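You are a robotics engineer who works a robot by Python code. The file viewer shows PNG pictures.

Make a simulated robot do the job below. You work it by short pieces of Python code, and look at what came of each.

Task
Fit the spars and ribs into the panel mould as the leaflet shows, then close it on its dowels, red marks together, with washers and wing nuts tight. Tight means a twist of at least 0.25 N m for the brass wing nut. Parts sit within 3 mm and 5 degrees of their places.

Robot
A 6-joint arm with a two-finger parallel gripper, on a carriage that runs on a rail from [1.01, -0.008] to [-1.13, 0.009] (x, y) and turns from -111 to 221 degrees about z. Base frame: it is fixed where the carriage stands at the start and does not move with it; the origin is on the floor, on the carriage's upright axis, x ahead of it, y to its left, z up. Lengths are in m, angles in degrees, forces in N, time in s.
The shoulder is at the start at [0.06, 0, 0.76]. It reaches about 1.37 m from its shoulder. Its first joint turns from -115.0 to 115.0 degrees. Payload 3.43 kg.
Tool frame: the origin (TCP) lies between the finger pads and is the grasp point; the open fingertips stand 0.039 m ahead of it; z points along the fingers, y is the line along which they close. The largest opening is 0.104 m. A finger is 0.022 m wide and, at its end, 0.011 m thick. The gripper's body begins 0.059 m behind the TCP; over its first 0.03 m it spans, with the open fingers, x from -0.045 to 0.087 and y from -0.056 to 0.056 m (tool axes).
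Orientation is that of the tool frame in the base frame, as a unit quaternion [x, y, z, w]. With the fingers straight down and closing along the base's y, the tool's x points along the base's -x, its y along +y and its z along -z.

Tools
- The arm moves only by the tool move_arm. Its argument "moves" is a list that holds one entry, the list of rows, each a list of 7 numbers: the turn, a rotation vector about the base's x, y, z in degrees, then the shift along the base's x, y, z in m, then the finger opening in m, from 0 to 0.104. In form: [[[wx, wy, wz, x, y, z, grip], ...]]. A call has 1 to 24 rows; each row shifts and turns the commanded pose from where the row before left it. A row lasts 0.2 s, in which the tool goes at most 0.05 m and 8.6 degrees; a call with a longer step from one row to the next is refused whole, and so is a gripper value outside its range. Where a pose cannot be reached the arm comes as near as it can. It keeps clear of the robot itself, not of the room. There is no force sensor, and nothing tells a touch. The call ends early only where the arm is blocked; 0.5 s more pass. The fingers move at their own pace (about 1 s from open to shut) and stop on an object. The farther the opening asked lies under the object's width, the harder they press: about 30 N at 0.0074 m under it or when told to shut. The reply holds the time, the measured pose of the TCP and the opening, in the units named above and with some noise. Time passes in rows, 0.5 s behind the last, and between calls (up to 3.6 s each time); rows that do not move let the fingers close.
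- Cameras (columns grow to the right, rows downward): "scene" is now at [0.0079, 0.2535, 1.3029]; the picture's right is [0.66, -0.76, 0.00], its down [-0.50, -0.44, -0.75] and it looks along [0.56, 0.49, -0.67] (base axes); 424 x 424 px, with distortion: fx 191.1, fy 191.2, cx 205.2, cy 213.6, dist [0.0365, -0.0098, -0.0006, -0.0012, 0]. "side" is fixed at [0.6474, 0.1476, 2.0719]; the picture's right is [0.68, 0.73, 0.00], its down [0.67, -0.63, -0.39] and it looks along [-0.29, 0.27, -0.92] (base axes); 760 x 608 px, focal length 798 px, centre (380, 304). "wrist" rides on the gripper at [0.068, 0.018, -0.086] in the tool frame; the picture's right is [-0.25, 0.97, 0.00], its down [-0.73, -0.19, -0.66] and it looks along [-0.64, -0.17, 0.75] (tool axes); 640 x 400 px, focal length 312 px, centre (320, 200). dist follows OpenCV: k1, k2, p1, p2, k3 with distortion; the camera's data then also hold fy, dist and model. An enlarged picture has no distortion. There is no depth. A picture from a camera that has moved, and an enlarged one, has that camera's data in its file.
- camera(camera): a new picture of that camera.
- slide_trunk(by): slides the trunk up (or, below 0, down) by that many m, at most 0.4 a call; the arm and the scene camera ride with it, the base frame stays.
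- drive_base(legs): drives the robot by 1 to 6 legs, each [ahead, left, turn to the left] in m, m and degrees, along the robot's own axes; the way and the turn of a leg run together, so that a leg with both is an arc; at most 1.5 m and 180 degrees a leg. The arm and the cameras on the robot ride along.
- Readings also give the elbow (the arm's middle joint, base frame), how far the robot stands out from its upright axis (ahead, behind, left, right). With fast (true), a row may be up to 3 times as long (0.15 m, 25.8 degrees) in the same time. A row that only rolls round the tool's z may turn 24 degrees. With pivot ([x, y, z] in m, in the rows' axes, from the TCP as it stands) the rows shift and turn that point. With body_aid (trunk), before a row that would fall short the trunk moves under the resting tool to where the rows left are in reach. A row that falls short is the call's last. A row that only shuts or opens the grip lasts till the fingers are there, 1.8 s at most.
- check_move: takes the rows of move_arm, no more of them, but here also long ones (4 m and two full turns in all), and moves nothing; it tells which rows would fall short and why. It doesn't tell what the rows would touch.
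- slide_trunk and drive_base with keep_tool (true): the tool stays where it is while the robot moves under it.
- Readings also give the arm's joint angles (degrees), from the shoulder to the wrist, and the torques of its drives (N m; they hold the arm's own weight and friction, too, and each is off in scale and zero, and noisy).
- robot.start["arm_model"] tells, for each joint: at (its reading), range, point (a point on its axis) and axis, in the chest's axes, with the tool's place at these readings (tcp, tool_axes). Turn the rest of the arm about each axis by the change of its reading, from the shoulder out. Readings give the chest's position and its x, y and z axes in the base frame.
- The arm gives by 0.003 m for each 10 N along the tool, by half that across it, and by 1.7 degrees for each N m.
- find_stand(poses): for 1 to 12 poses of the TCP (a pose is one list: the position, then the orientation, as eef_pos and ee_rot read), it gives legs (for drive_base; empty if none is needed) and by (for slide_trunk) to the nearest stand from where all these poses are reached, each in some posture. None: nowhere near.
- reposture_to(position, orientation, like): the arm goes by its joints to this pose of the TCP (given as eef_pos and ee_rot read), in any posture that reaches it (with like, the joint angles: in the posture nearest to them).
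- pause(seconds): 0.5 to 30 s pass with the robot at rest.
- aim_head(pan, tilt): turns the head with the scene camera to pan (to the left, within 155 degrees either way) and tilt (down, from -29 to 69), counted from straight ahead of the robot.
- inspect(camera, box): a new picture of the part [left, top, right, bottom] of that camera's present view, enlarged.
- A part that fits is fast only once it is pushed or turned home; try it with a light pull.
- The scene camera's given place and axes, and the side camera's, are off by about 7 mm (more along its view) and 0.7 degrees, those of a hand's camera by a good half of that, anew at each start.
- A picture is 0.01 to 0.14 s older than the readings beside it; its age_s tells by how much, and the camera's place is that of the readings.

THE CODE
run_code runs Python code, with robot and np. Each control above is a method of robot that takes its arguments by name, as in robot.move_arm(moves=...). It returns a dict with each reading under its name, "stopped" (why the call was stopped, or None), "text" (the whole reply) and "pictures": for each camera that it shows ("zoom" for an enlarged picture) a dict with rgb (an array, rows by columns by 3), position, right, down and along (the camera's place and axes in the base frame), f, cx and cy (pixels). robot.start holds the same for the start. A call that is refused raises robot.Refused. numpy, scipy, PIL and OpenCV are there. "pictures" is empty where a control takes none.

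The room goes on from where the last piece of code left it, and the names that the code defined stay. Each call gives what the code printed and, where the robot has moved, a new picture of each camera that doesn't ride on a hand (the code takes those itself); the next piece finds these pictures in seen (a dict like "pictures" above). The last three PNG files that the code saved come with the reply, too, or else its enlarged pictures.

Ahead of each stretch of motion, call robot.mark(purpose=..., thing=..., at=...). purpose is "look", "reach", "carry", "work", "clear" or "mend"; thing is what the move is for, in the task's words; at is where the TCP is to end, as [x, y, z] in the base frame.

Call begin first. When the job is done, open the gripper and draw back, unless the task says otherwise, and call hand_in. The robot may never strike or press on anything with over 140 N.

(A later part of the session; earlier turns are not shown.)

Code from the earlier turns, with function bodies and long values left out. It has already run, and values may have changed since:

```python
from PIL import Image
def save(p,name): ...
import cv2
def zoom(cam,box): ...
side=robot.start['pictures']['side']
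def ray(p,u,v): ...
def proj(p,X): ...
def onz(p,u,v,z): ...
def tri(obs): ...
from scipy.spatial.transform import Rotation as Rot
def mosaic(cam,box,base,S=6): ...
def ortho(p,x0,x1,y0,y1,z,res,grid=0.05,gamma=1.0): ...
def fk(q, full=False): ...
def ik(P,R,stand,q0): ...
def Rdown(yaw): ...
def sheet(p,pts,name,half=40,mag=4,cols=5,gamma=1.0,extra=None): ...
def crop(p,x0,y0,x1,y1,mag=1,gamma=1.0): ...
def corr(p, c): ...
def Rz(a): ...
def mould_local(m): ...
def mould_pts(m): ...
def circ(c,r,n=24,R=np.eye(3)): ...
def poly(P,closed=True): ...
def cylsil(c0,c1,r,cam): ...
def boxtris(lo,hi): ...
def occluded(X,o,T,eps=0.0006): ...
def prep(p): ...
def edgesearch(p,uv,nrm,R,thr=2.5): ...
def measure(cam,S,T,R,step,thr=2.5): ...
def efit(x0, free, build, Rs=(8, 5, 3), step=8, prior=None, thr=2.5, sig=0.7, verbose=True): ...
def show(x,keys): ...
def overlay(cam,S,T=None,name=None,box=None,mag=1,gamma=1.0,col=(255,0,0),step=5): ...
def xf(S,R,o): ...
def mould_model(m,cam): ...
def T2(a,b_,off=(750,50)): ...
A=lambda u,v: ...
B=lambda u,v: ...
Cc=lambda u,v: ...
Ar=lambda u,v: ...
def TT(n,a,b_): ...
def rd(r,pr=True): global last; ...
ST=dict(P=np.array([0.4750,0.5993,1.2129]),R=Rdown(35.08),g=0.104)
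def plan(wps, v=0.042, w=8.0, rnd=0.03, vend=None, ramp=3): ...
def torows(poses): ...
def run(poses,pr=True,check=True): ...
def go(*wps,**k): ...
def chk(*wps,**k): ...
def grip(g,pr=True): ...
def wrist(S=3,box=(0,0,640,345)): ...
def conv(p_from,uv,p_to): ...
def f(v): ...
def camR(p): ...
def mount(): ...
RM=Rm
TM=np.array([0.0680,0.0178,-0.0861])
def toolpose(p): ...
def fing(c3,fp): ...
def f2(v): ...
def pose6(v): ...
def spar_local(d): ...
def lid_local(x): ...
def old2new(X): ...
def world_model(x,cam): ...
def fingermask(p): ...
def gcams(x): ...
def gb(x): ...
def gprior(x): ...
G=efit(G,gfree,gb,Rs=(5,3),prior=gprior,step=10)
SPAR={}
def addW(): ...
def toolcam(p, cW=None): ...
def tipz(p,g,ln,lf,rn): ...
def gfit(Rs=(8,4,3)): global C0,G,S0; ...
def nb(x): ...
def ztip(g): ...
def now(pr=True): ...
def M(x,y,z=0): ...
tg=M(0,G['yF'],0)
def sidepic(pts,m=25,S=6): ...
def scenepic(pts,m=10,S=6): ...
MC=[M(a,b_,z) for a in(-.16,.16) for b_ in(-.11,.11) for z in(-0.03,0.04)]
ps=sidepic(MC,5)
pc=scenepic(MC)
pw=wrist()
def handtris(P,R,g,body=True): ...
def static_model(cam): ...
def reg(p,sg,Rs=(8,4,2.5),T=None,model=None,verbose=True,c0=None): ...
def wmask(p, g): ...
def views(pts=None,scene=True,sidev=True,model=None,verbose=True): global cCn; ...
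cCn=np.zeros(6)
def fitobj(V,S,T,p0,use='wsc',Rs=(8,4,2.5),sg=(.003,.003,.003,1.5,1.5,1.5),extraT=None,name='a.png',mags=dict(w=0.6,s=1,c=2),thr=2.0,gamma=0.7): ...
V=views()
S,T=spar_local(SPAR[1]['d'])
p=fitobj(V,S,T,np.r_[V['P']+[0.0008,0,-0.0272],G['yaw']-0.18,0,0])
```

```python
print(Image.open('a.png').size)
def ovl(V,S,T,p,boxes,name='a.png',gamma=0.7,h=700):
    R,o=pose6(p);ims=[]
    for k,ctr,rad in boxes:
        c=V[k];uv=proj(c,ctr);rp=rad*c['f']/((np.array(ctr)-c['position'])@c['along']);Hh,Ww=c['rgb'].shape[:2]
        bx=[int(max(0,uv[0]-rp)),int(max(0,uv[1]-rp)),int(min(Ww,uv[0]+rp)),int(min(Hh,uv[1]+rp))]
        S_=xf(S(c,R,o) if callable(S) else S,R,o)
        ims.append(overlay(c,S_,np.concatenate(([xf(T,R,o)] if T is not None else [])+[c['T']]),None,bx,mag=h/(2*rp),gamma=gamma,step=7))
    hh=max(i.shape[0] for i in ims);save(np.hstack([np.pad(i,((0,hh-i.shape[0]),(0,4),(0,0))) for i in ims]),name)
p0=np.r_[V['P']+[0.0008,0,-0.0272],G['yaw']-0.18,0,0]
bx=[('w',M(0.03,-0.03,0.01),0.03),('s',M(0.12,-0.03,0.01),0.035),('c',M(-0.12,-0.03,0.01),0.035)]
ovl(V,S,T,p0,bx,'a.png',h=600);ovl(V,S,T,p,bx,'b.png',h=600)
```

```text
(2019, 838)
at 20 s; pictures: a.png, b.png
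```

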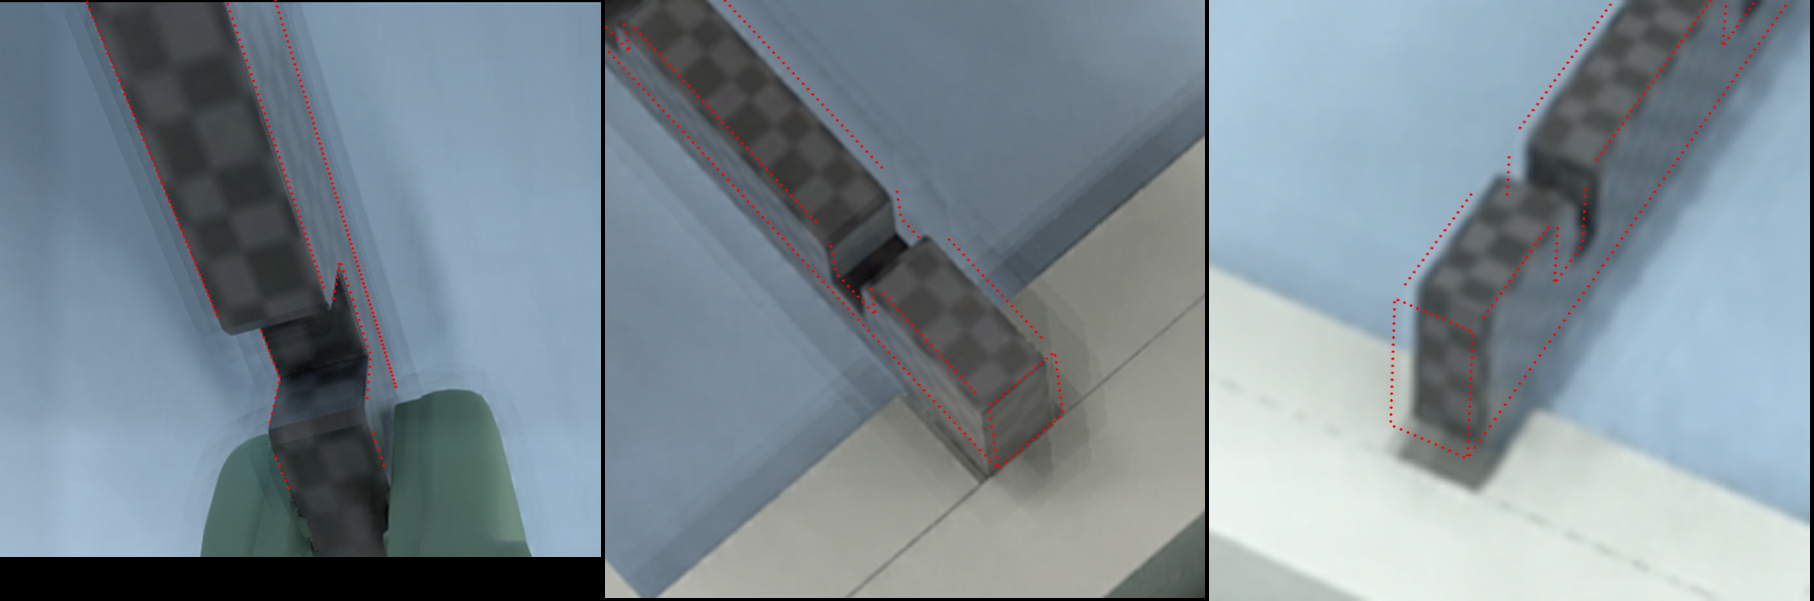

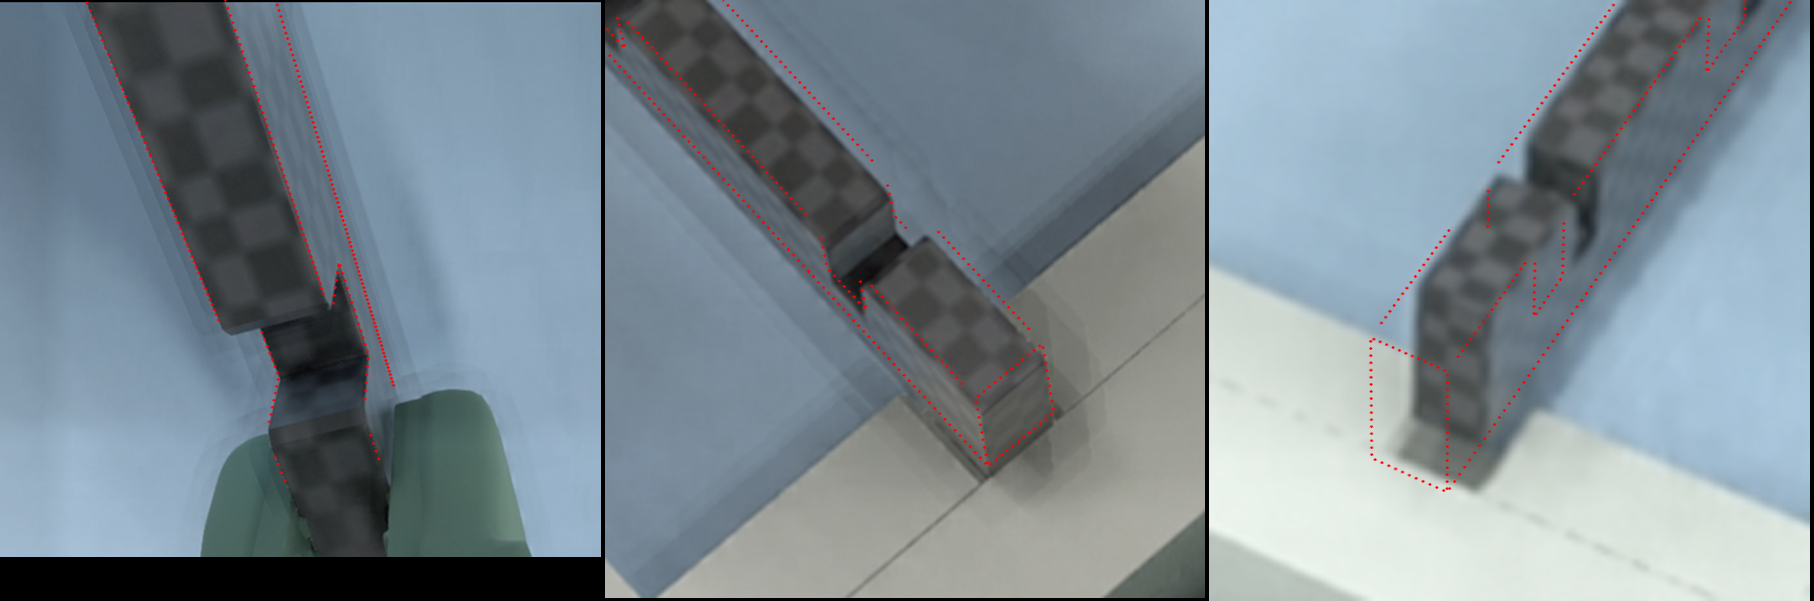

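```python
p1=p0+[0.0005,-0.0015,0.001,0,0,0]
p=fitobj(V,S,T,p1,use='sc',name=None,Rs=(5,3,2))
print('offset mm',(p[:3]-tg)*1000,'yaw',p[3]-G['yaw'])
ovl(V,S,T,p,bx,'a.png',h=600)
q=reg(V['s'],np.array([.002]*3+[.002]*3),(5,3),V['s']['T'])
overlay(V['w'],static_model(V['w']),V['w']['T'],'b.png')
print([robot.camera(camera=k)['pictures'][k]['age_s'] for k in('wrist','side','scene')],robot.camera(camera='wrist')['text'])
```

```text
n [182, 104] med [0.31, 0.24]
pose [ 0.1634  0.377   0.894  -0.4068  0.4048 -0.1599] sd [0.0002 0.0001 0.0002 0.0468 0.1903 0.093 ]
offset mm [1.8753 0.0264 4.1143] yaw -0.06313026458718185
n [920] med [0.14]
   reg [-0.0008 -0.0022 -0.001  -0.0017  0.0007 -0.0003] sd [0.0003 0.0006 0.0001 0.0004 0.0003 0.0001]
[0.046, 0.041, 0.044] taken
at 20 s; pictures: a.png, b.png
```

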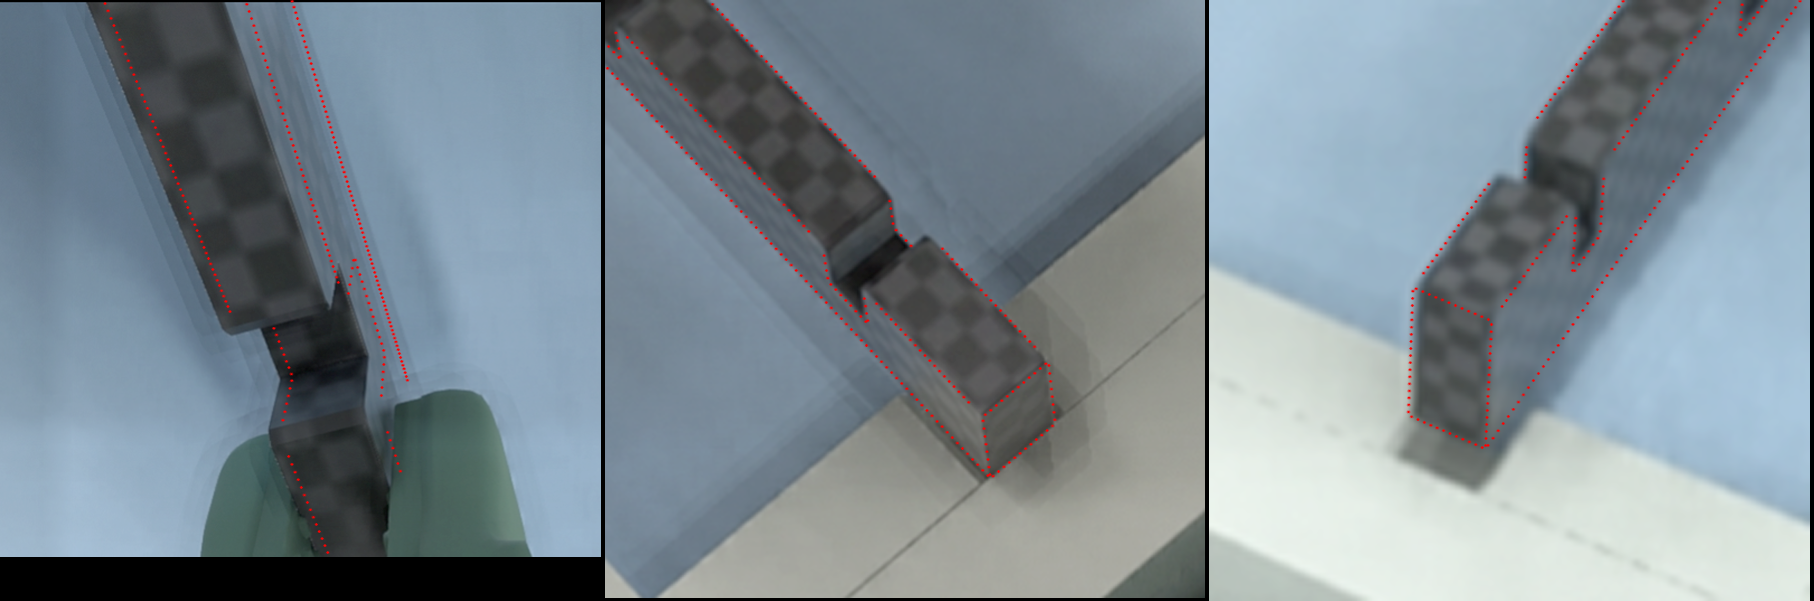

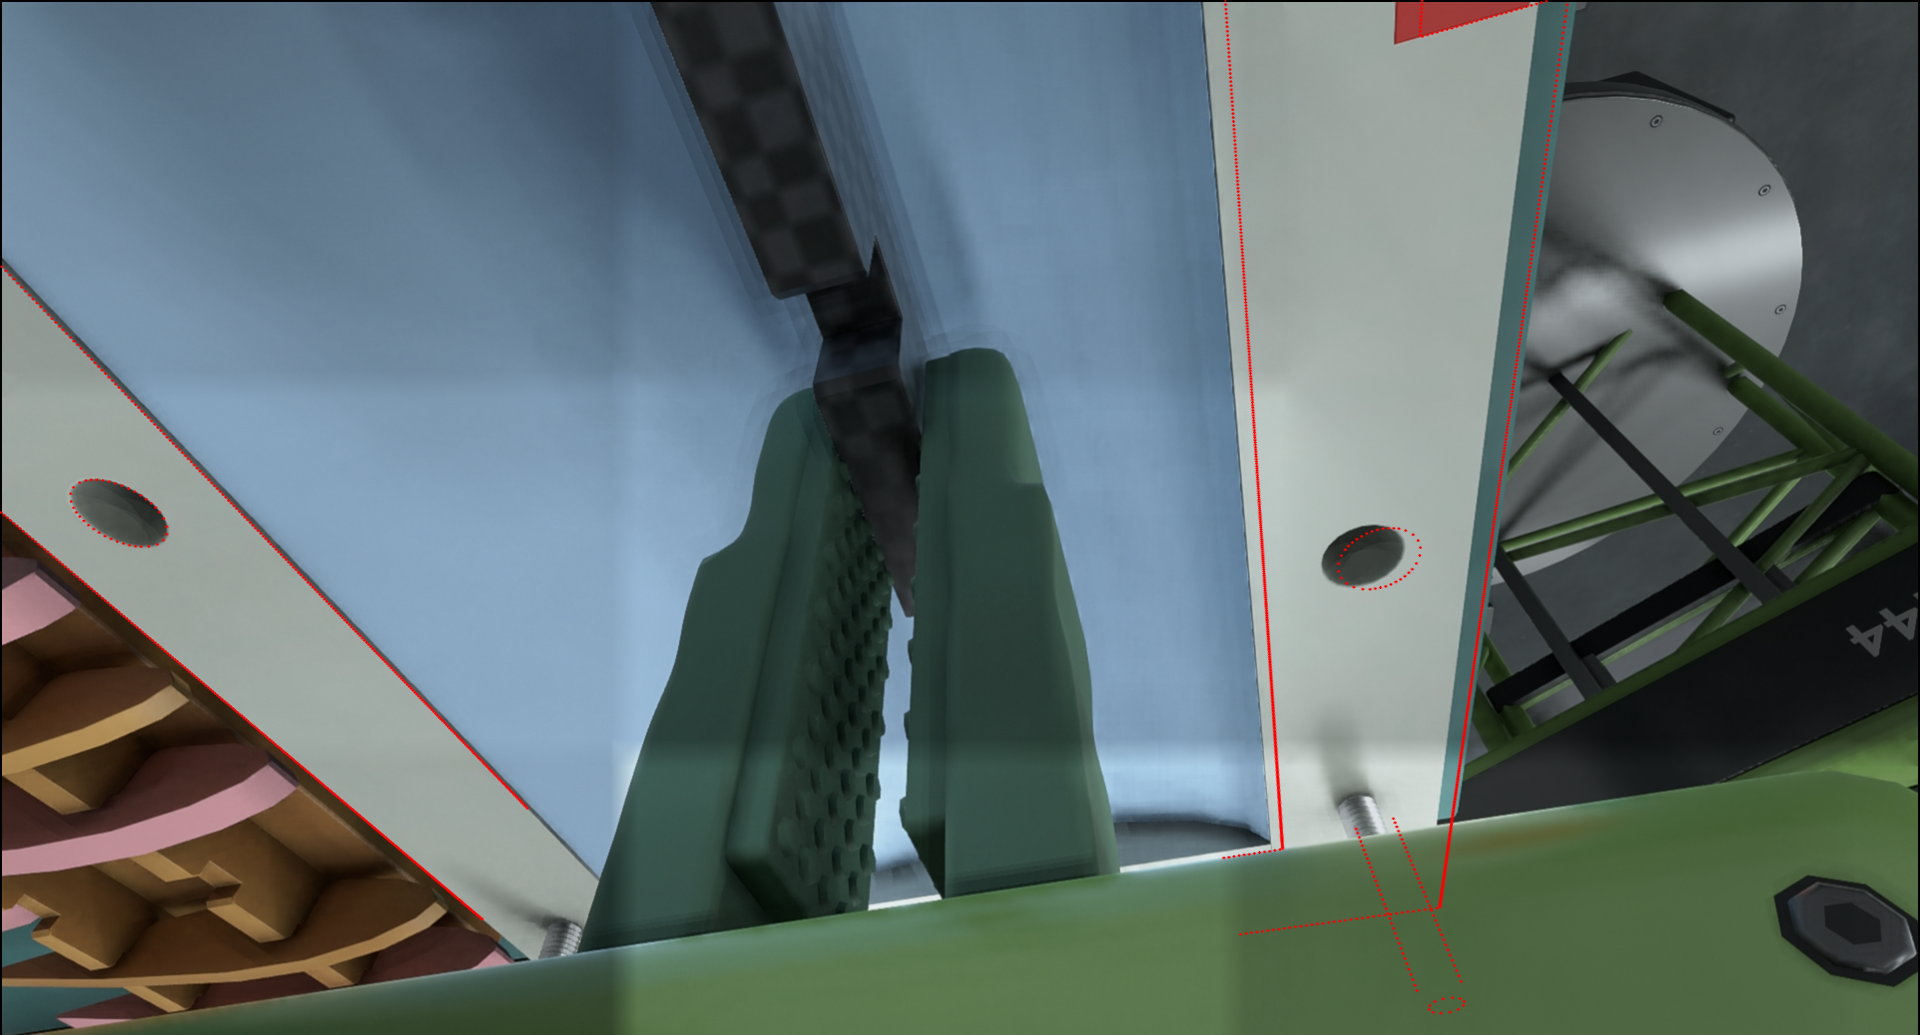

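```python
def setpose(p,P,R):
    q=dict(p);q['position']=P+R@TM;q['right'],q['down'],q['along']=(R@RM).T;return q
def inl(q,model,T):
    S=model(q);idx,t,uv,nr=measure(q,S,T,3,7);X=S[idx,0]*(1-t[:,None])+S[idx,1]*t[:,None]
    return int((abs(((proj(q,X)-uv)*nr).sum(1))<0.8).sum())
def views(pts=None,scene=True,sidev=True,model=None,verbose=True,xT=None):
    pts=MC if pts is None else pts;model=model or static_model
    P_,R_=now(verbose);g=last['finger_gap'];out={}
    pw=wrist();wmask(pw,g);best=None
    for Pi,Rs in(((P_+last['eef_pos'])/2,(24,10,5,3)),(ST['P'],(14,6,3)),(np.array(last['eef_pos']),(10,5,3))):
        q=corr(setpose(pw,Pi,R_),G['cW']);Tq=handtris(Pi,R_,g,False)
        if xT is not None: Tq=np.concatenate([Tq,xT])
        q=reg(q,np.array([.001]*3+[.0015]*3),Rs,Tq,model,False);n=inl(q,model,Tq)
        if verbose: print('   inliers',n,q['position'])
        if best is None or n>best[0]: best=(n,q)
    c=out['w']=best[1]
    tc=toolcam(pw);Rt=camR(c)@camR(tc).T;out['P']=c['position']-Rt@tc['position'];out['R']=Rt
    if verbose: print('seen tool',out['P'],'-cmd mm',((out['P']-ST['P'])*1000).round(2),'deg',Rot.from_matrix(Rt@ST['R'].T).as_rotvec(degrees=True).round(3))
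    T=handtris(out['P'],Rt,g);out['w']['T']=handtris(out['P'],Rt,g,False)
    if sidev:
        out['s']=sidepic(pts,5);out['s']['T']=T
    if scene:
        global cCn
        pc=corr(scenepic(MC+list(pts)),G['cC0']);out['c']=reg(pc,np.array([.002]*3+[.003]*3),(6,3,2),T if xT is None else np.concatenate([T,xT]),model,verbose,cCn);out['c']['T']=T;cCn=out['c']['regc']
    return out
V=views()
p=fitobj(V,S,T,np.r_[V['P']+[0.0008,0,-0.0272],G['yaw']-0.1,0,0],name=None,Rs=(6,3,2))
print('offset mm',(p[:3]-tg)*1000,'yaw',p[3]-G['yaw'],'in hand',(p[:3]-V['P'])*1000)
ovl(V,S,T,p,bx,'a.png',h=600)
```

```text
tool [0.1619 0.3781 0.9199] -cmd mm [ 0.84  1.18 -2.08] deg [-0.118  0.131 -0.177] age 0.046
   inliers 655 [0.2264 0.3536 1.0077]
   inliers 668 [0.2264 0.3536 1.0077]
   inliers 655 [0.2264 0.3536 1.0077]
seen tool [0.1629 0.377  0.9218] -cmd mm [ 1.86  0.09 -0.21] deg [-0.22  -0.054 -0.127]
n [377] med [0.15]
   reg [ 0.0012  0.0006  0.001   0.0003  0.0002 -0.001 ] sd [0.0005 0.0006 0.0003 0.0008 0.0006 0.0004]
n [222, 182, 102] med [0.23, 0.39, 0.49]
pose [ 0.1634  0.3771  0.8939 -0.4988  0.2864 -0.4282] sd [0.0001 0.     0.0001 0.0195 0.0791 0.0398]
offset mm [1.8556 0.1965 4.0516] yaw -0.1551648892917019 in hand [  0.4967   0.1103 -27.8641]
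at 20 s; pictures: a.png
```

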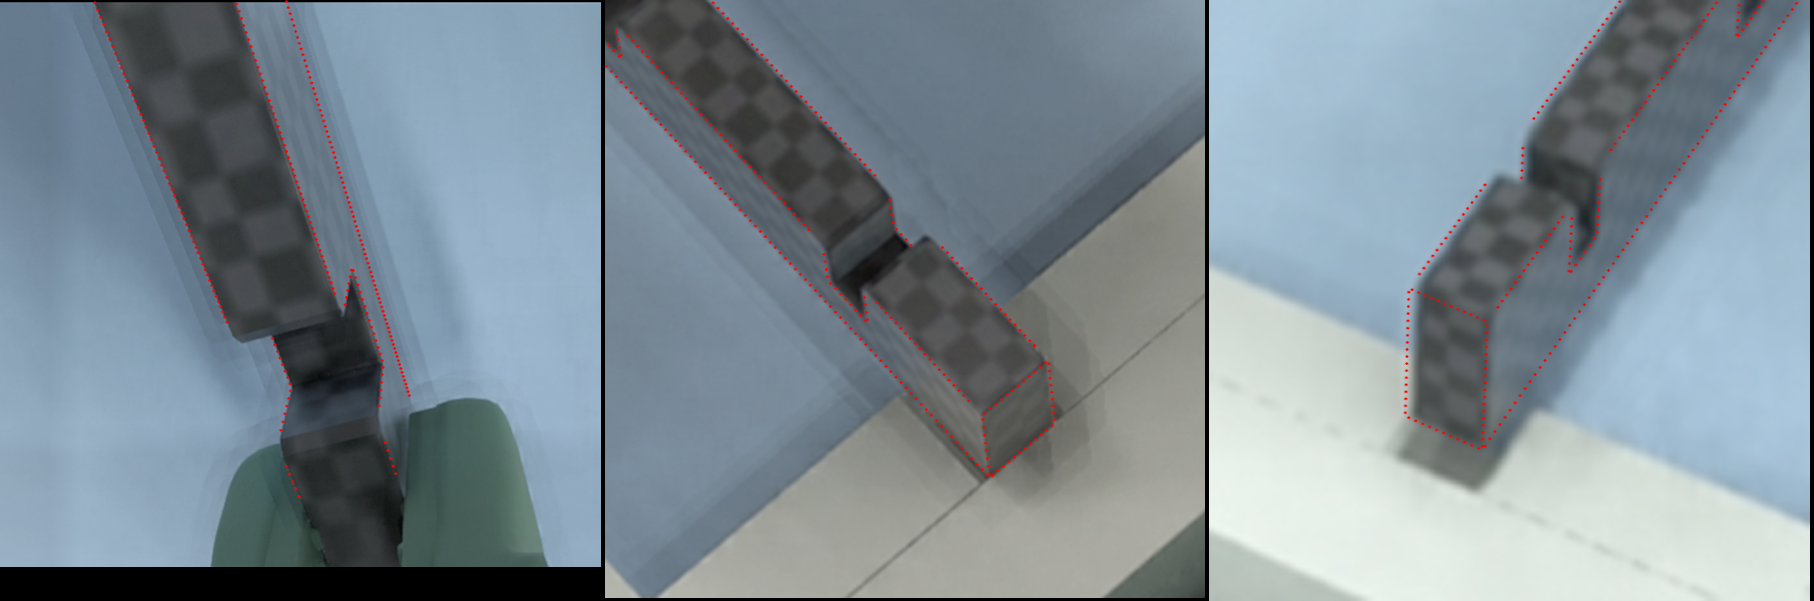

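```python
def nudge(d,dyaw=0,g=None,v=0.01,pr=True,R=None):
    return go((ST['P']+np.array(d),(Rz(dyaw) if R is None else R)@ST['R'],g),v=v,pr=pr)
nudge([-0.0018,-0.0001,-0.002],0.1)
V=views()
p=fitobj(V,S,T,np.r_[V['P']+[0.0005,0,-0.0278],G['yaw']-0.05,0.3,0],name=None,Rs=(6,3,2))
print('offset mm',(p[:3]-tg)*1000,'yaw',p[3]-G['yaw'],'in hand',(p[:3]-V['P'])*1000)
ovl(V,S,T,p,bx,'a.png',h=600)
```

```text
t 20.2 rows 1 stop None cmd [0.1592 0.3769 0.92  ] err mm [0.3 0.5 0.6] deg [-0.11  0.11 -0.33] gap 0.0097 
   q [-3.7, 20.0, 0.0, 130.7, 0.0, 29.4, -140.7] tq [5.54, -39.18, 0.37, -4.52, -0.47, -0.37, 0.15] chest z 0.8803
tool [0.1611 0.3772 0.92  ] -cmd mm [ 1.85  0.38 -0.04] deg [-0.067 -0.018 -0.207] age 0.028
   inliers 646 [0.2248 0.3543 1.0062]
   inliers 656 [0.2248 0.3543 1.0062]
   inliers 650 [0.2248 0.3543 1.0062]
seen tool [0.1613 0.3776 0.9203] -cmd mm [2.11 0.79 0.3 ] deg [-0.233 -0.069 -0.229]
n [376] med [0.16]
   reg [ 0.0011  0.0006  0.001   0.0004  0.0002 -0.001 ] sd [0.0005 0.0006 0.0003 0.0008 0.0006 0.0004]
n [217, 182, 104] med [0.22, 0.36, 0.44]
pose [ 0.1618  0.3777  0.8924 -0.4618  0.3233 -0.4335] sd [0.0001 0.     0.0001 0.0189 0.0768 0.0402]
offset mm [0.2654 0.7902 2.5314] yaw -0.11817187330358736 in hand [  0.4561   0.1021 -27.8985]
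at 20 s; pictures: scene, side, a.png
```

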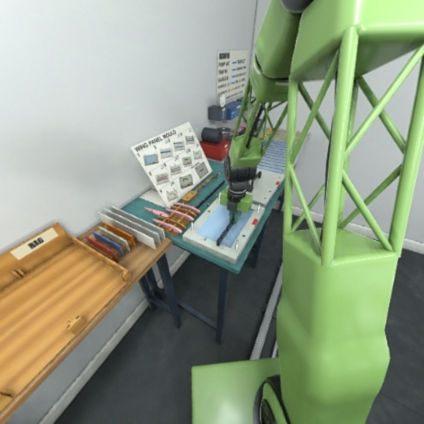

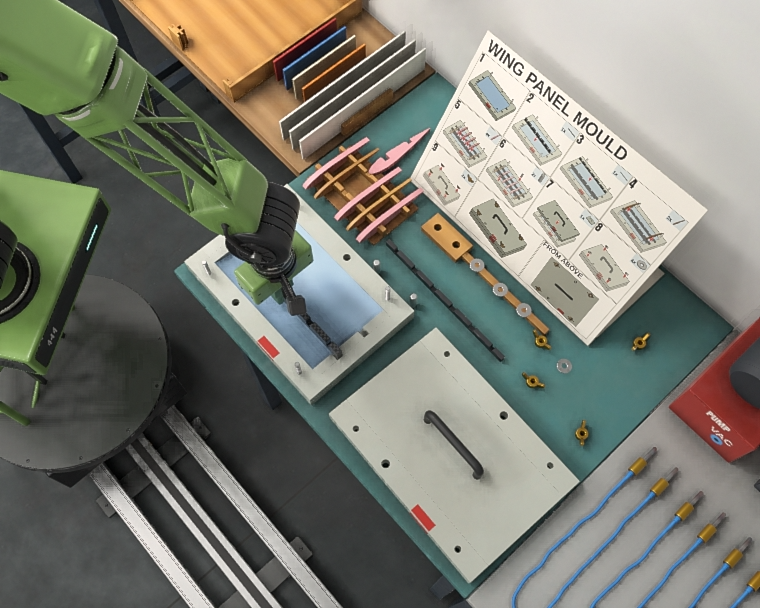

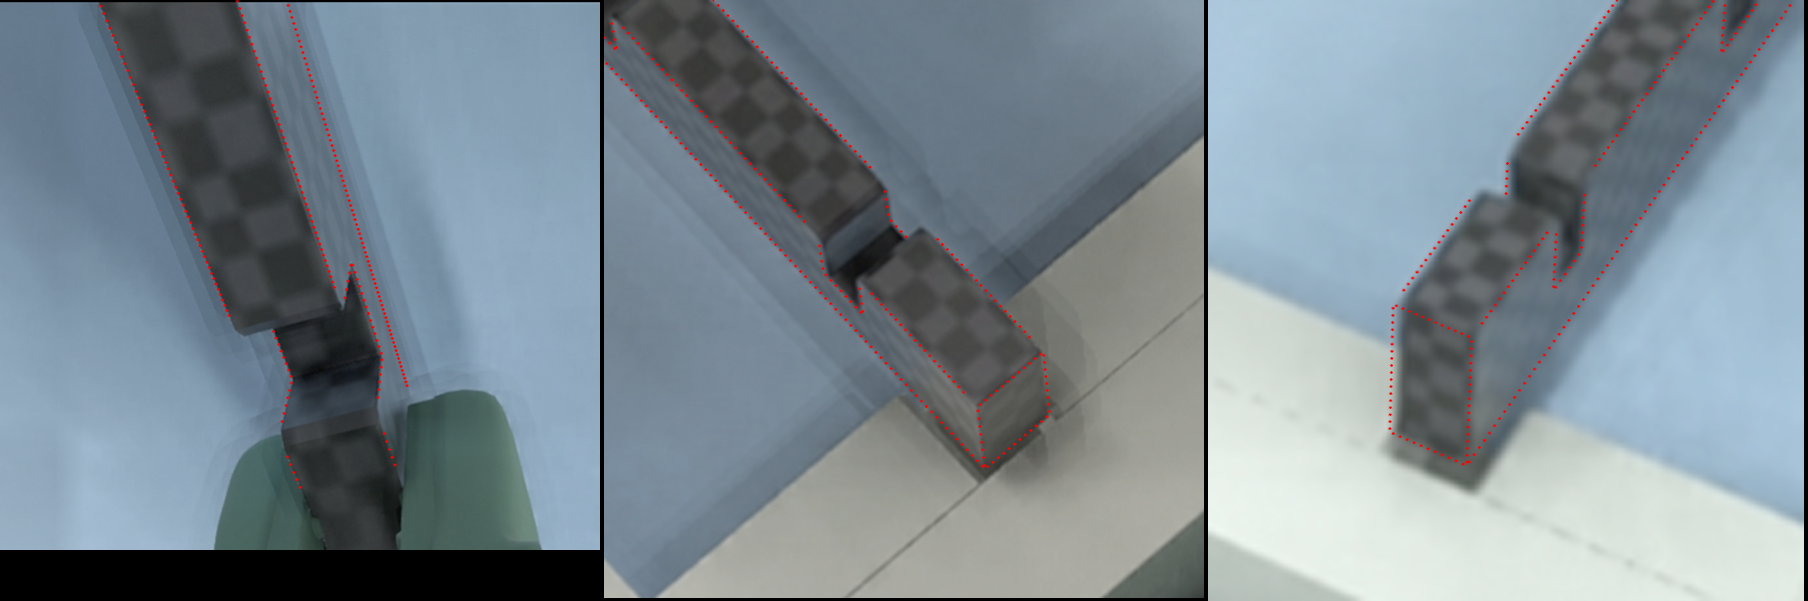

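```python
go((ST['P']+[-0.0002,-0.0007,-0.001],Rz(0.08)@ST['R']),(ST['P']+[-0.0002,-0.0007,-0.0055],),v=0.003,rnd=0)
V=views(verbose=False);print('seen-cmd',(V['P']-ST['P'])*1000)
p=fitobj(V,S,T,np.r_[V['P']+[0.0005,0,-0.0278],G['yaw']-0.05,0.3,0],name=None,Rs=(6,3,2))
print('offset mm',(p[:3]-tg)*1000,'yaw',p[3]-G['yaw'],'in hand',(p[:3]-V['P'])*1000)
ovl(V,S,T,p,bx,'a.png',h=600)
```

```text
t 21.3 rows 4 stop None cmd [0.159  0.3762 0.9145] err mm [1.3 2.7 1.3] deg [ 0.    0.57 -0.07] gap 0.0097 
   q [-3.5, 20.4, 0.0, 130.9, 0.8, 29.1, -141.9] tq [6.16, -37.94, 1.12, -3.59, -0.99, -0.55, 0.27] chest z 0.8804
seen-cmd [1.6654 0.6912 1.3817]
n [200, 184, 102] med [0.26, 0.35, 0.44]
pose [ 0.161   0.377   0.888  -0.1935  0.8085 -0.4308] sd [0.0001 0.     0.0001 0.0196 0.0787 0.0474]
offset mm [-0.5628  0.0278 -1.8916] yaw 0.1501060031119734 in hand [  0.2718   0.1366 -27.9036]
at 21 s; pictures: scene, side, a.png
```

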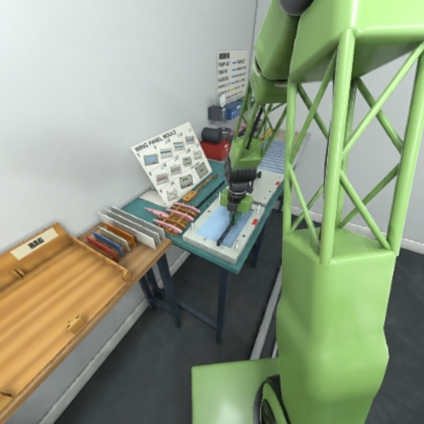

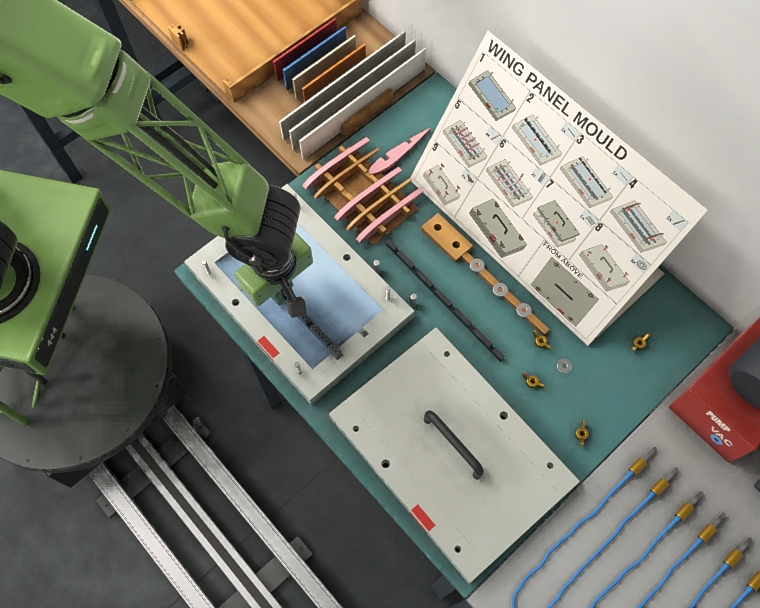

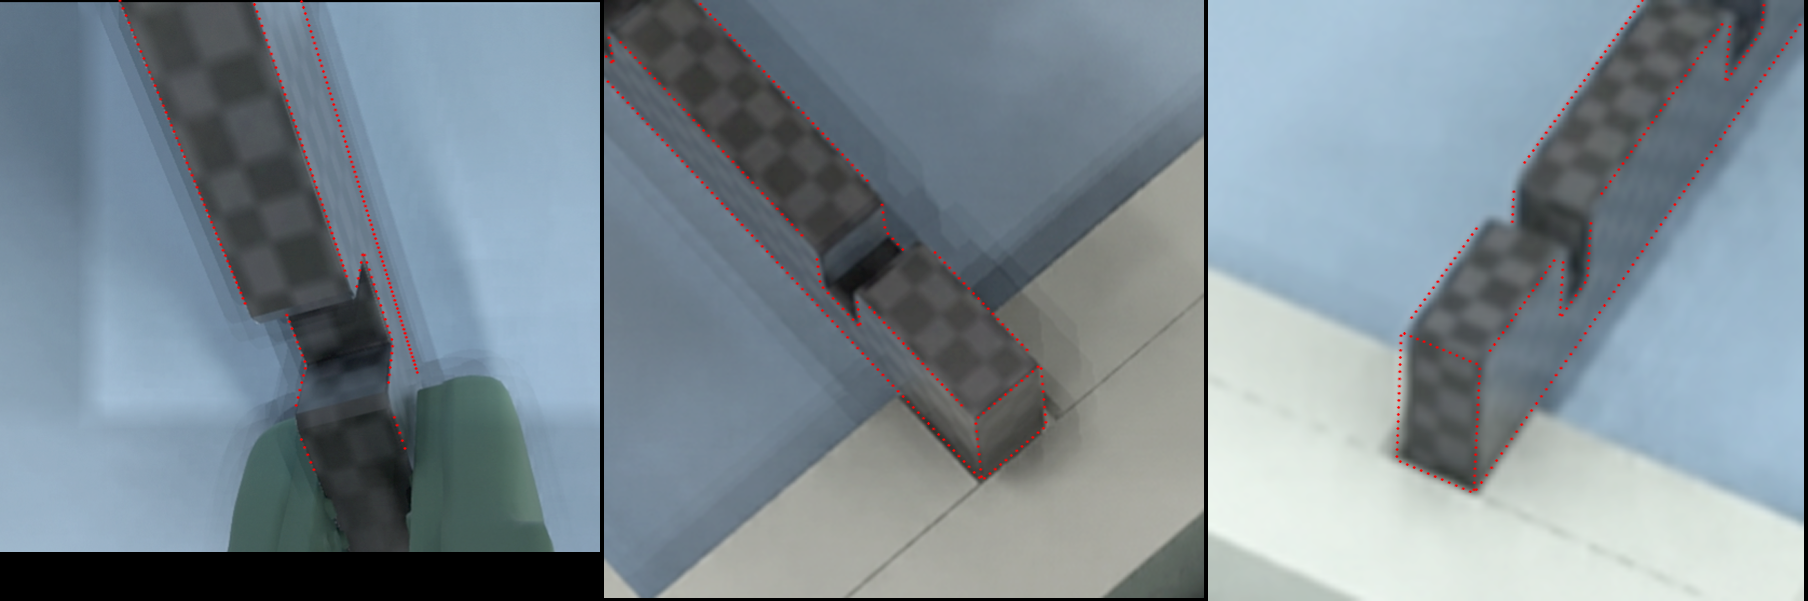

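```python
nudge([0.0008,0,0.0003])
def chkspar(i,off=(0.0005,0,-0.0278),pitch=0.3):
    global V,p
    V=views(verbose=False);print('seen-cmd',(V['P']-ST['P'])*1000)
    S,T=spar_local(SPAR[i]['d']);yy=G['yF'] if i==1 else G['yR'];tg=M(0,yy,0)
    p=fitobj(V,S,T,np.r_[V['P']+off,G['yaw'],pitch,0],name=None,Rs=(6,3,2))
    print('offset mm',(p[:3]-tg)*1000,'yaw',p[3]-G['yaw'],'in hand',(p[:3]-V['P'])*1000)
    ovl(V,S,T,p,[('w',M(0.03,yy,0.01),0.03),('s',M(0.12,yy,0.005),0.035),('c',M(-0.12,yy,0.005),0.035)],'a.png',h=600)
chkspar(1)
```

```text
t 21.5 rows 1 stop None cmd [0.1598 0.3762 0.9148] err mm [0.5 2.7 0.9] deg [ 0.12  0.57 -0.07] gap 0.0097 
   q [-3.5, 20.4, 0.0, 130.9, 0.8, 29.1, -141.9] tq [5.71, -38.68, 1.23, -2.75, -0.69, -0.39, 0.04] chest z 0.8803
seen-cmd [0.9664 0.699  0.9248]
n [198, 184, 102] med [0.24, 0.36, 0.44]
pose [ 0.161   0.377   0.8878 -0.2188  0.8353 -0.3765] sd [0.0001 0.     0.0001 0.0196 0.079  0.0479]
offset mm [-0.4887  0.0719 -2.0806] yaw 0.12484874657466843 in hand [  0.2448   0.1729 -27.9357]
at 22 s; pictures: scene, side, a.png
```

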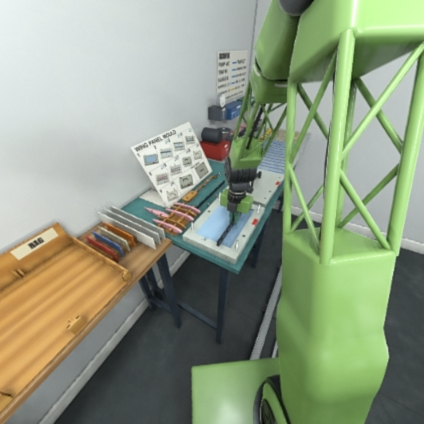

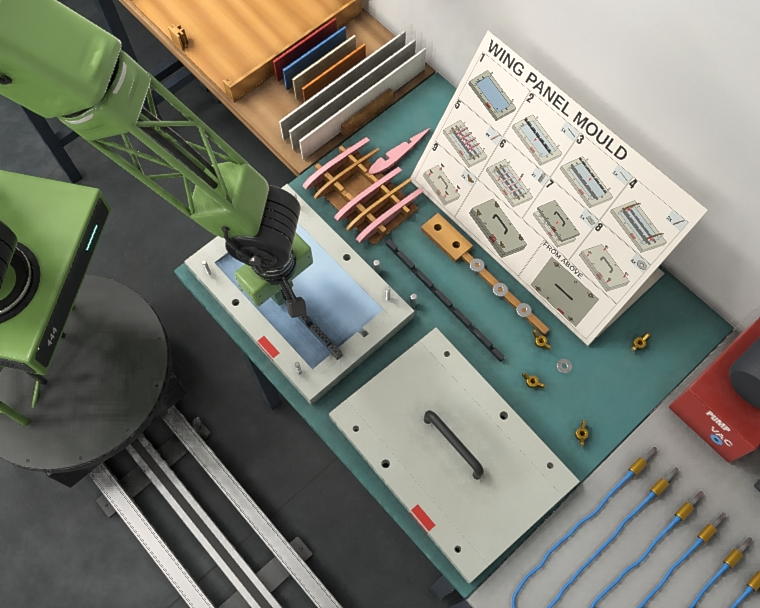

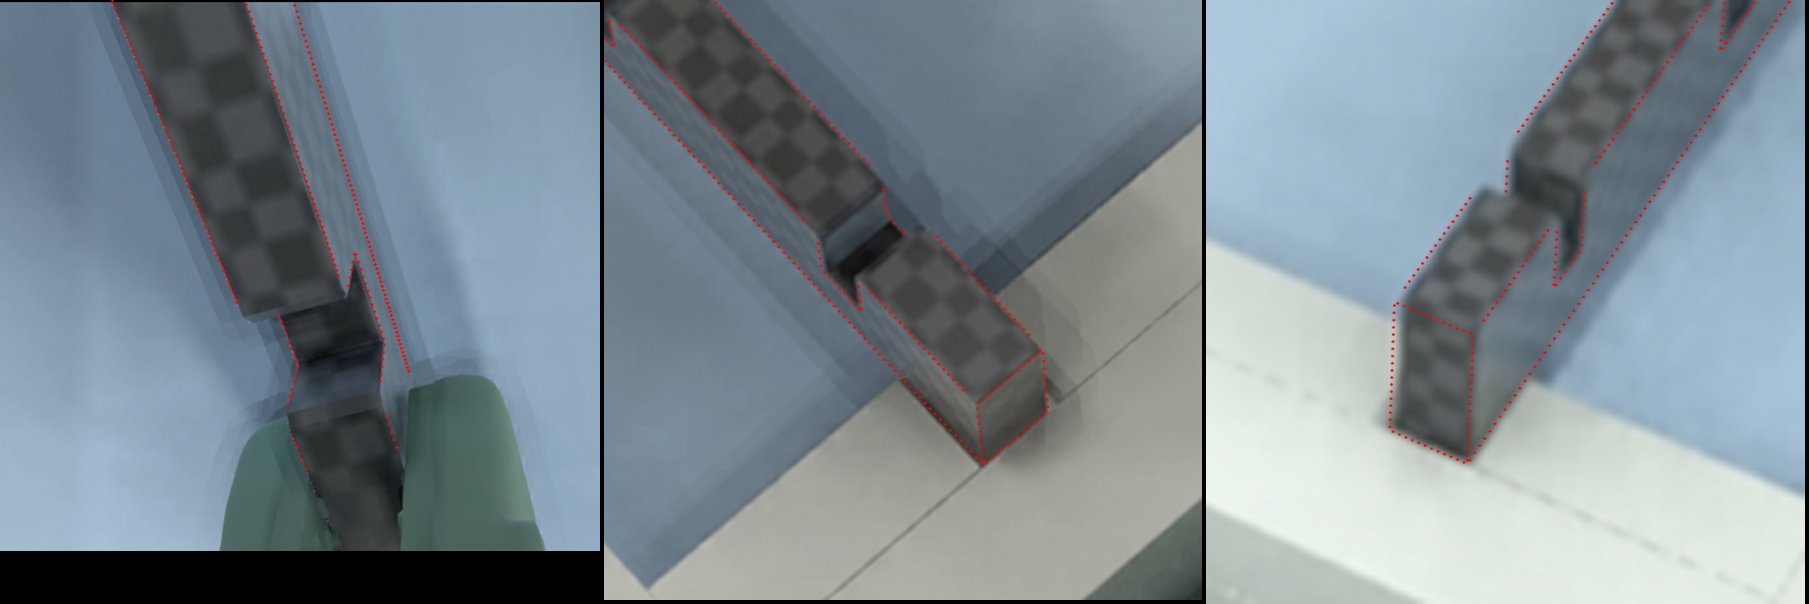

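```python
def hold(n=2,pr=True): return run([(ST['P'],ST['R'],ST['g'])]*n,pr)
hold(2)
chkspar(1)
```

```text
t 22.0 rows 2 stop None cmd [0.1598 0.3762 0.9148] err mm [0.5 2.7 0.8] deg [ 0.12  0.46 -0.07] gap 0.0097 
   q [-3.5, 20.4, 0.0, 130.9, 0.8, 29.1, -141.9] tq [6.43, -38.13, 0.76, -2.75, -0.83, -0.46, 0.07] chest z 0.8803
seen-cmd [0.991  0.7151 0.8905]
n [202, 184, 102] med [0.24, 0.35, 0.44]
pose [ 0.1611  0.377   0.8878 -0.2303  0.8269 -0.3601] sd [0.0001 0.     0.0001 0.0196 0.0788 0.0463]
offset mm [-0.4558  0.0933 -2.1014] yaw 0.11326823192515914 in hand [  0.2532   0.1782 -27.9222]
at 22 s; pictures: scene, side, a.png
```

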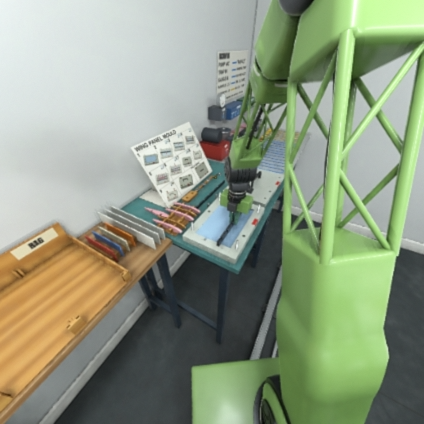

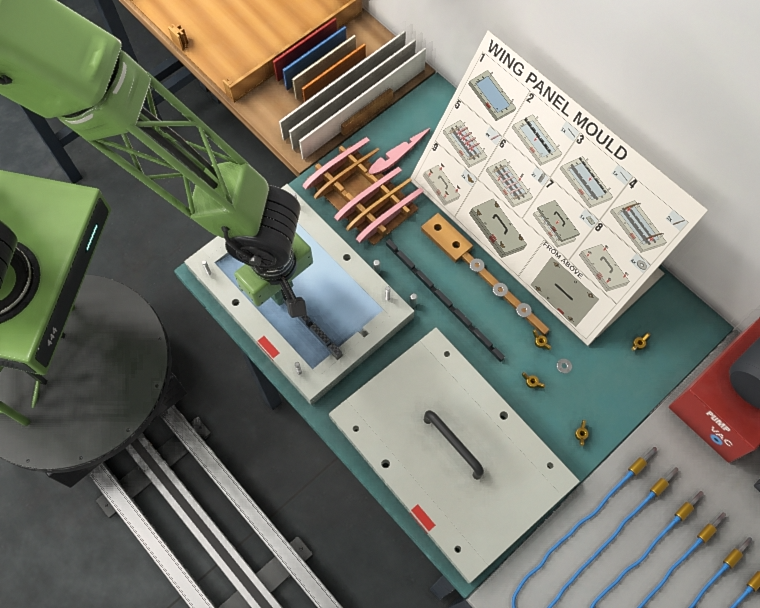

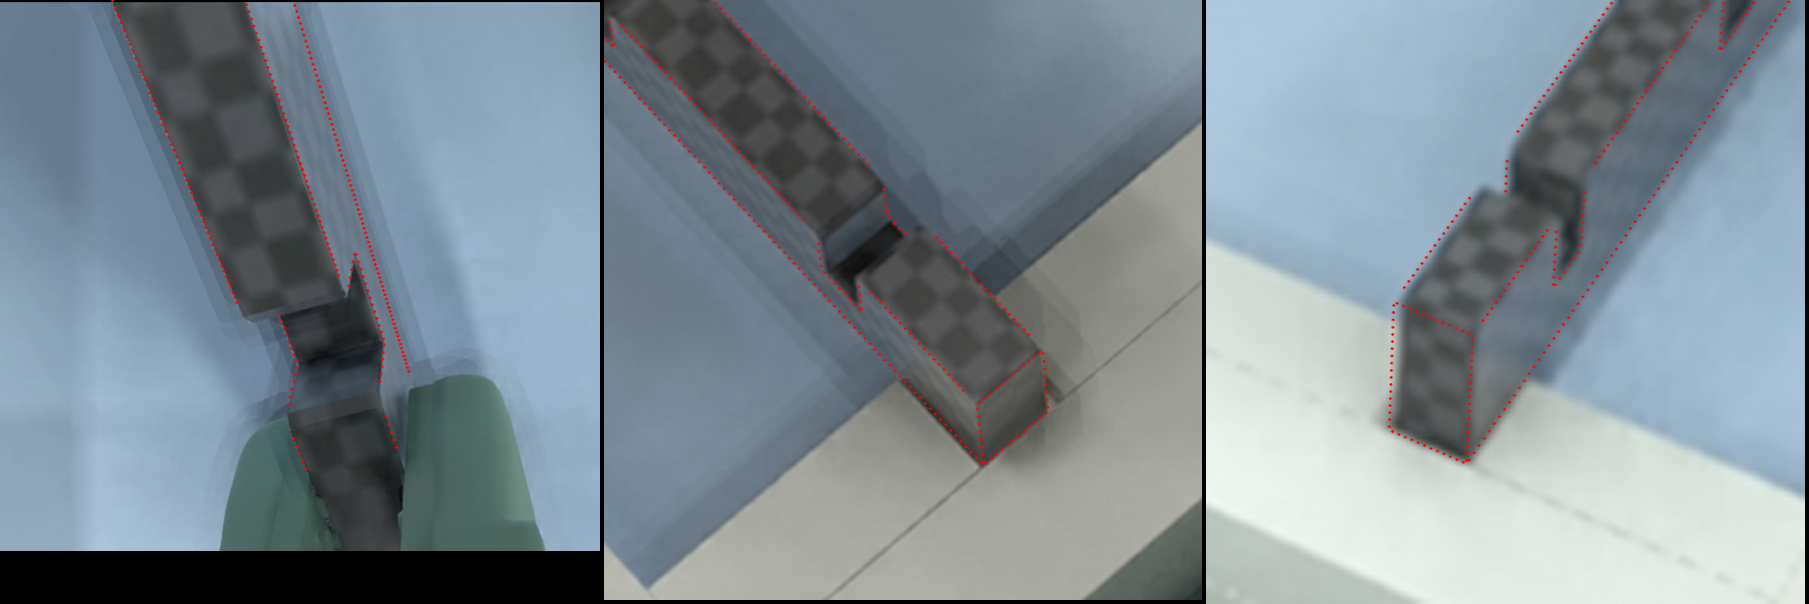

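```python
robot.mark(purpose='mend',thing='main spar',at=[0.1615,0.377,0.917])
def nudge(d,dyaw=0,g=None,v=0.01,pr=True,R=None):
    ps=plan([(ST['P']+np.array(d),(Rz(dyaw) if R is None else R)@ST['R'],g)],v=v)
    return run(ps+[ps[-1]]*(1 if len(ps)<3 else 0),pr)
nudge([-0.0002,0,0.0018],R=Rot.from_euler('y',-0.2,degrees=True).as_matrix())
chkspar(1)
```

```text
t 22.7 rows 2 stop None cmd [0.1596 0.3762 0.9166] err mm [ 1.3  1.3 -0.1] deg [-0.11  0.31 -0.07] gap 0.0097 
   q [-3.6, 20.2, 0.0, 131.0, 0.2, 28.9, -141.3] tq [7.21, -38.33, 0.69, -3.62, -0.67, -0.29, 0.21] chest z 0.8803
seen-cmd [1.4336 0.6173 0.247 ]
n [209, 182, 102] med [0.22, 0.34, 0.41]
pose [ 0.1615  0.377   0.8889 -0.1692  0.4174 -0.3083] sd [0.0001 0.     0.0001 0.0198 0.0817 0.0429]
offset mm [-0.0141  0.0021 -0.9618] yaw 0.17444579384787515 in hand [  0.4523   0.1848 -27.9391]
at 23 s; pictures: scene, side, a.png
```

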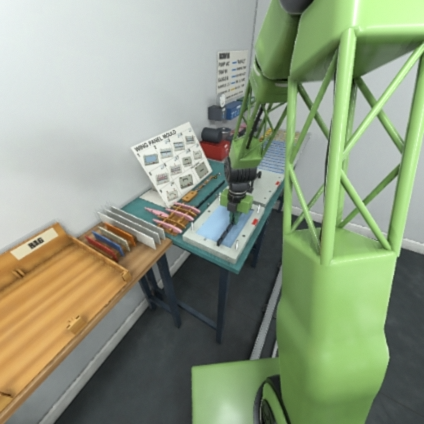

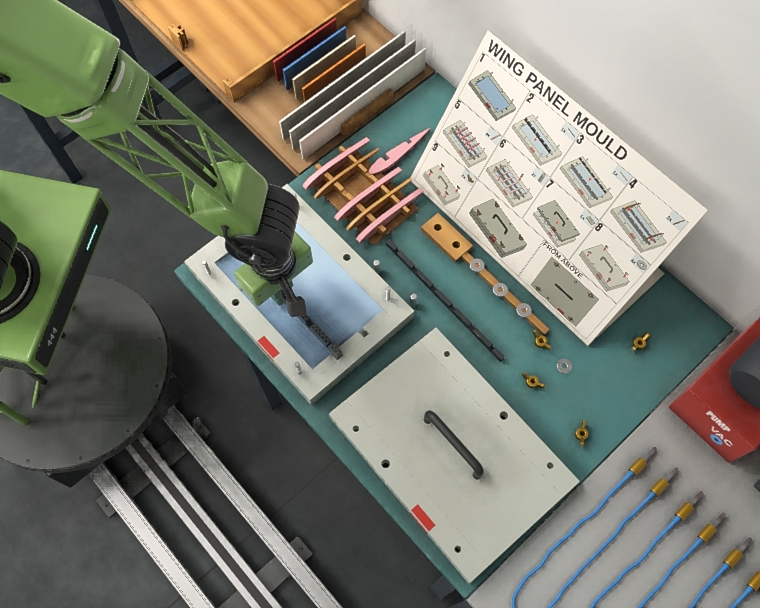

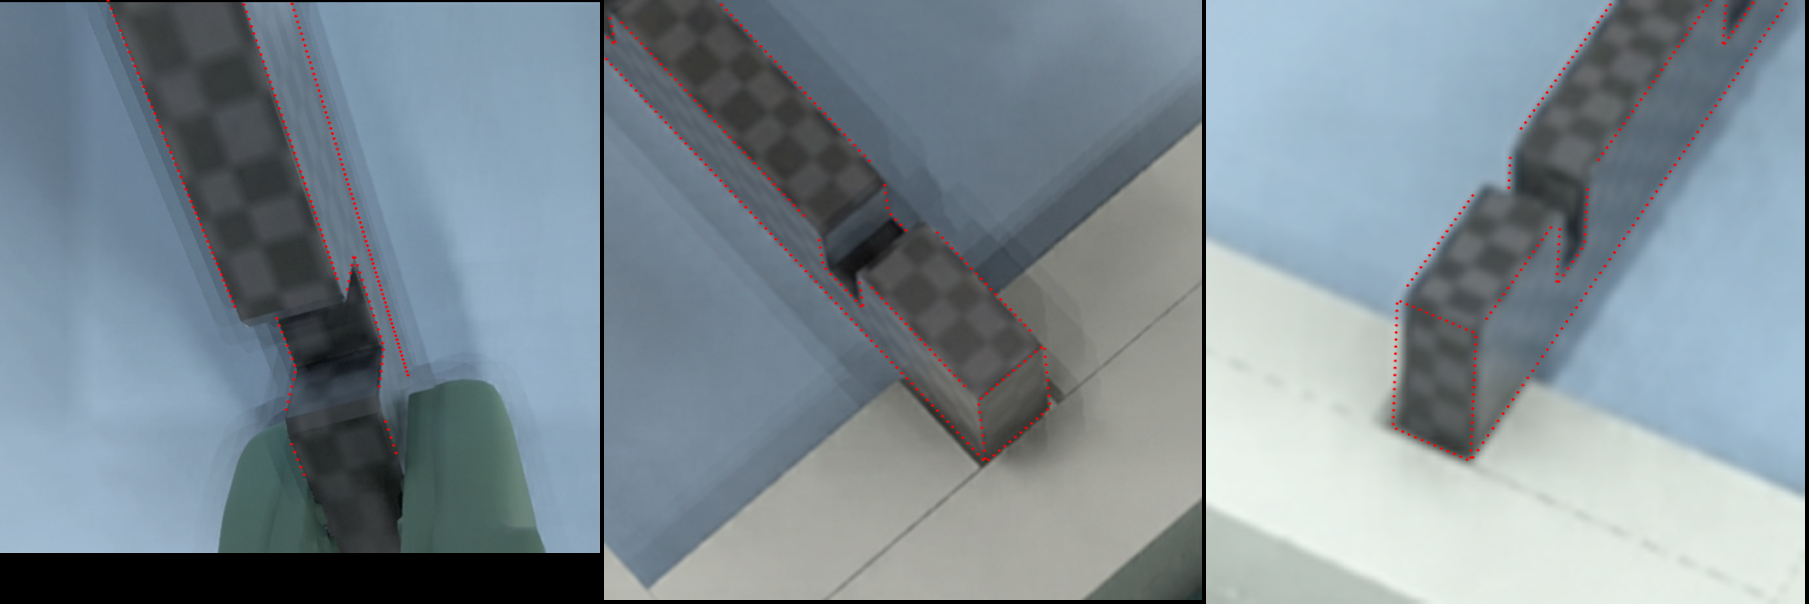

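```python
robot.mark(purpose='carry',thing='main spar',at=[0.1615,0.377,0.907])
go((ST['P']+[0.0001,0.0003,0.0002],Rz(-0.25)@ST['R']),(ST['P']+[0.0001,0.0003,-0.0035],),v=0.002,rnd=0)
chkspar(1)
```

```text
t 24.2 rows 5 stop None cmd [0.1597 0.3765 0.9131] err mm [0.1 2.3 1.2] deg [0.35 0.66 0.07] gap 0.0097 
   q [-3.5, 20.4, 0.0, 131.0, 0.9, 28.9, -141.8] tq [6.66, -37.14, 0.35, -3.43, -0.74, -0.36, 0.19] chest z 0.8803
seen-cmd [1.4953 0.6108 1.7875]
n [202, 185, 101] med [0.25, 0.34, 0.43]
pose [ 0.1614  0.3773  0.8869 -0.3664  0.8908 -0.1731] sd [0.0001 0.     0.0001 0.0197 0.0817 0.0459]
offset mm [-0.1071  0.3861 -2.9753] yaw -0.022771223618932246 in hand [  0.1976   0.2753 -27.9931]
at 24 s; pictures: scene, side, a.png
```

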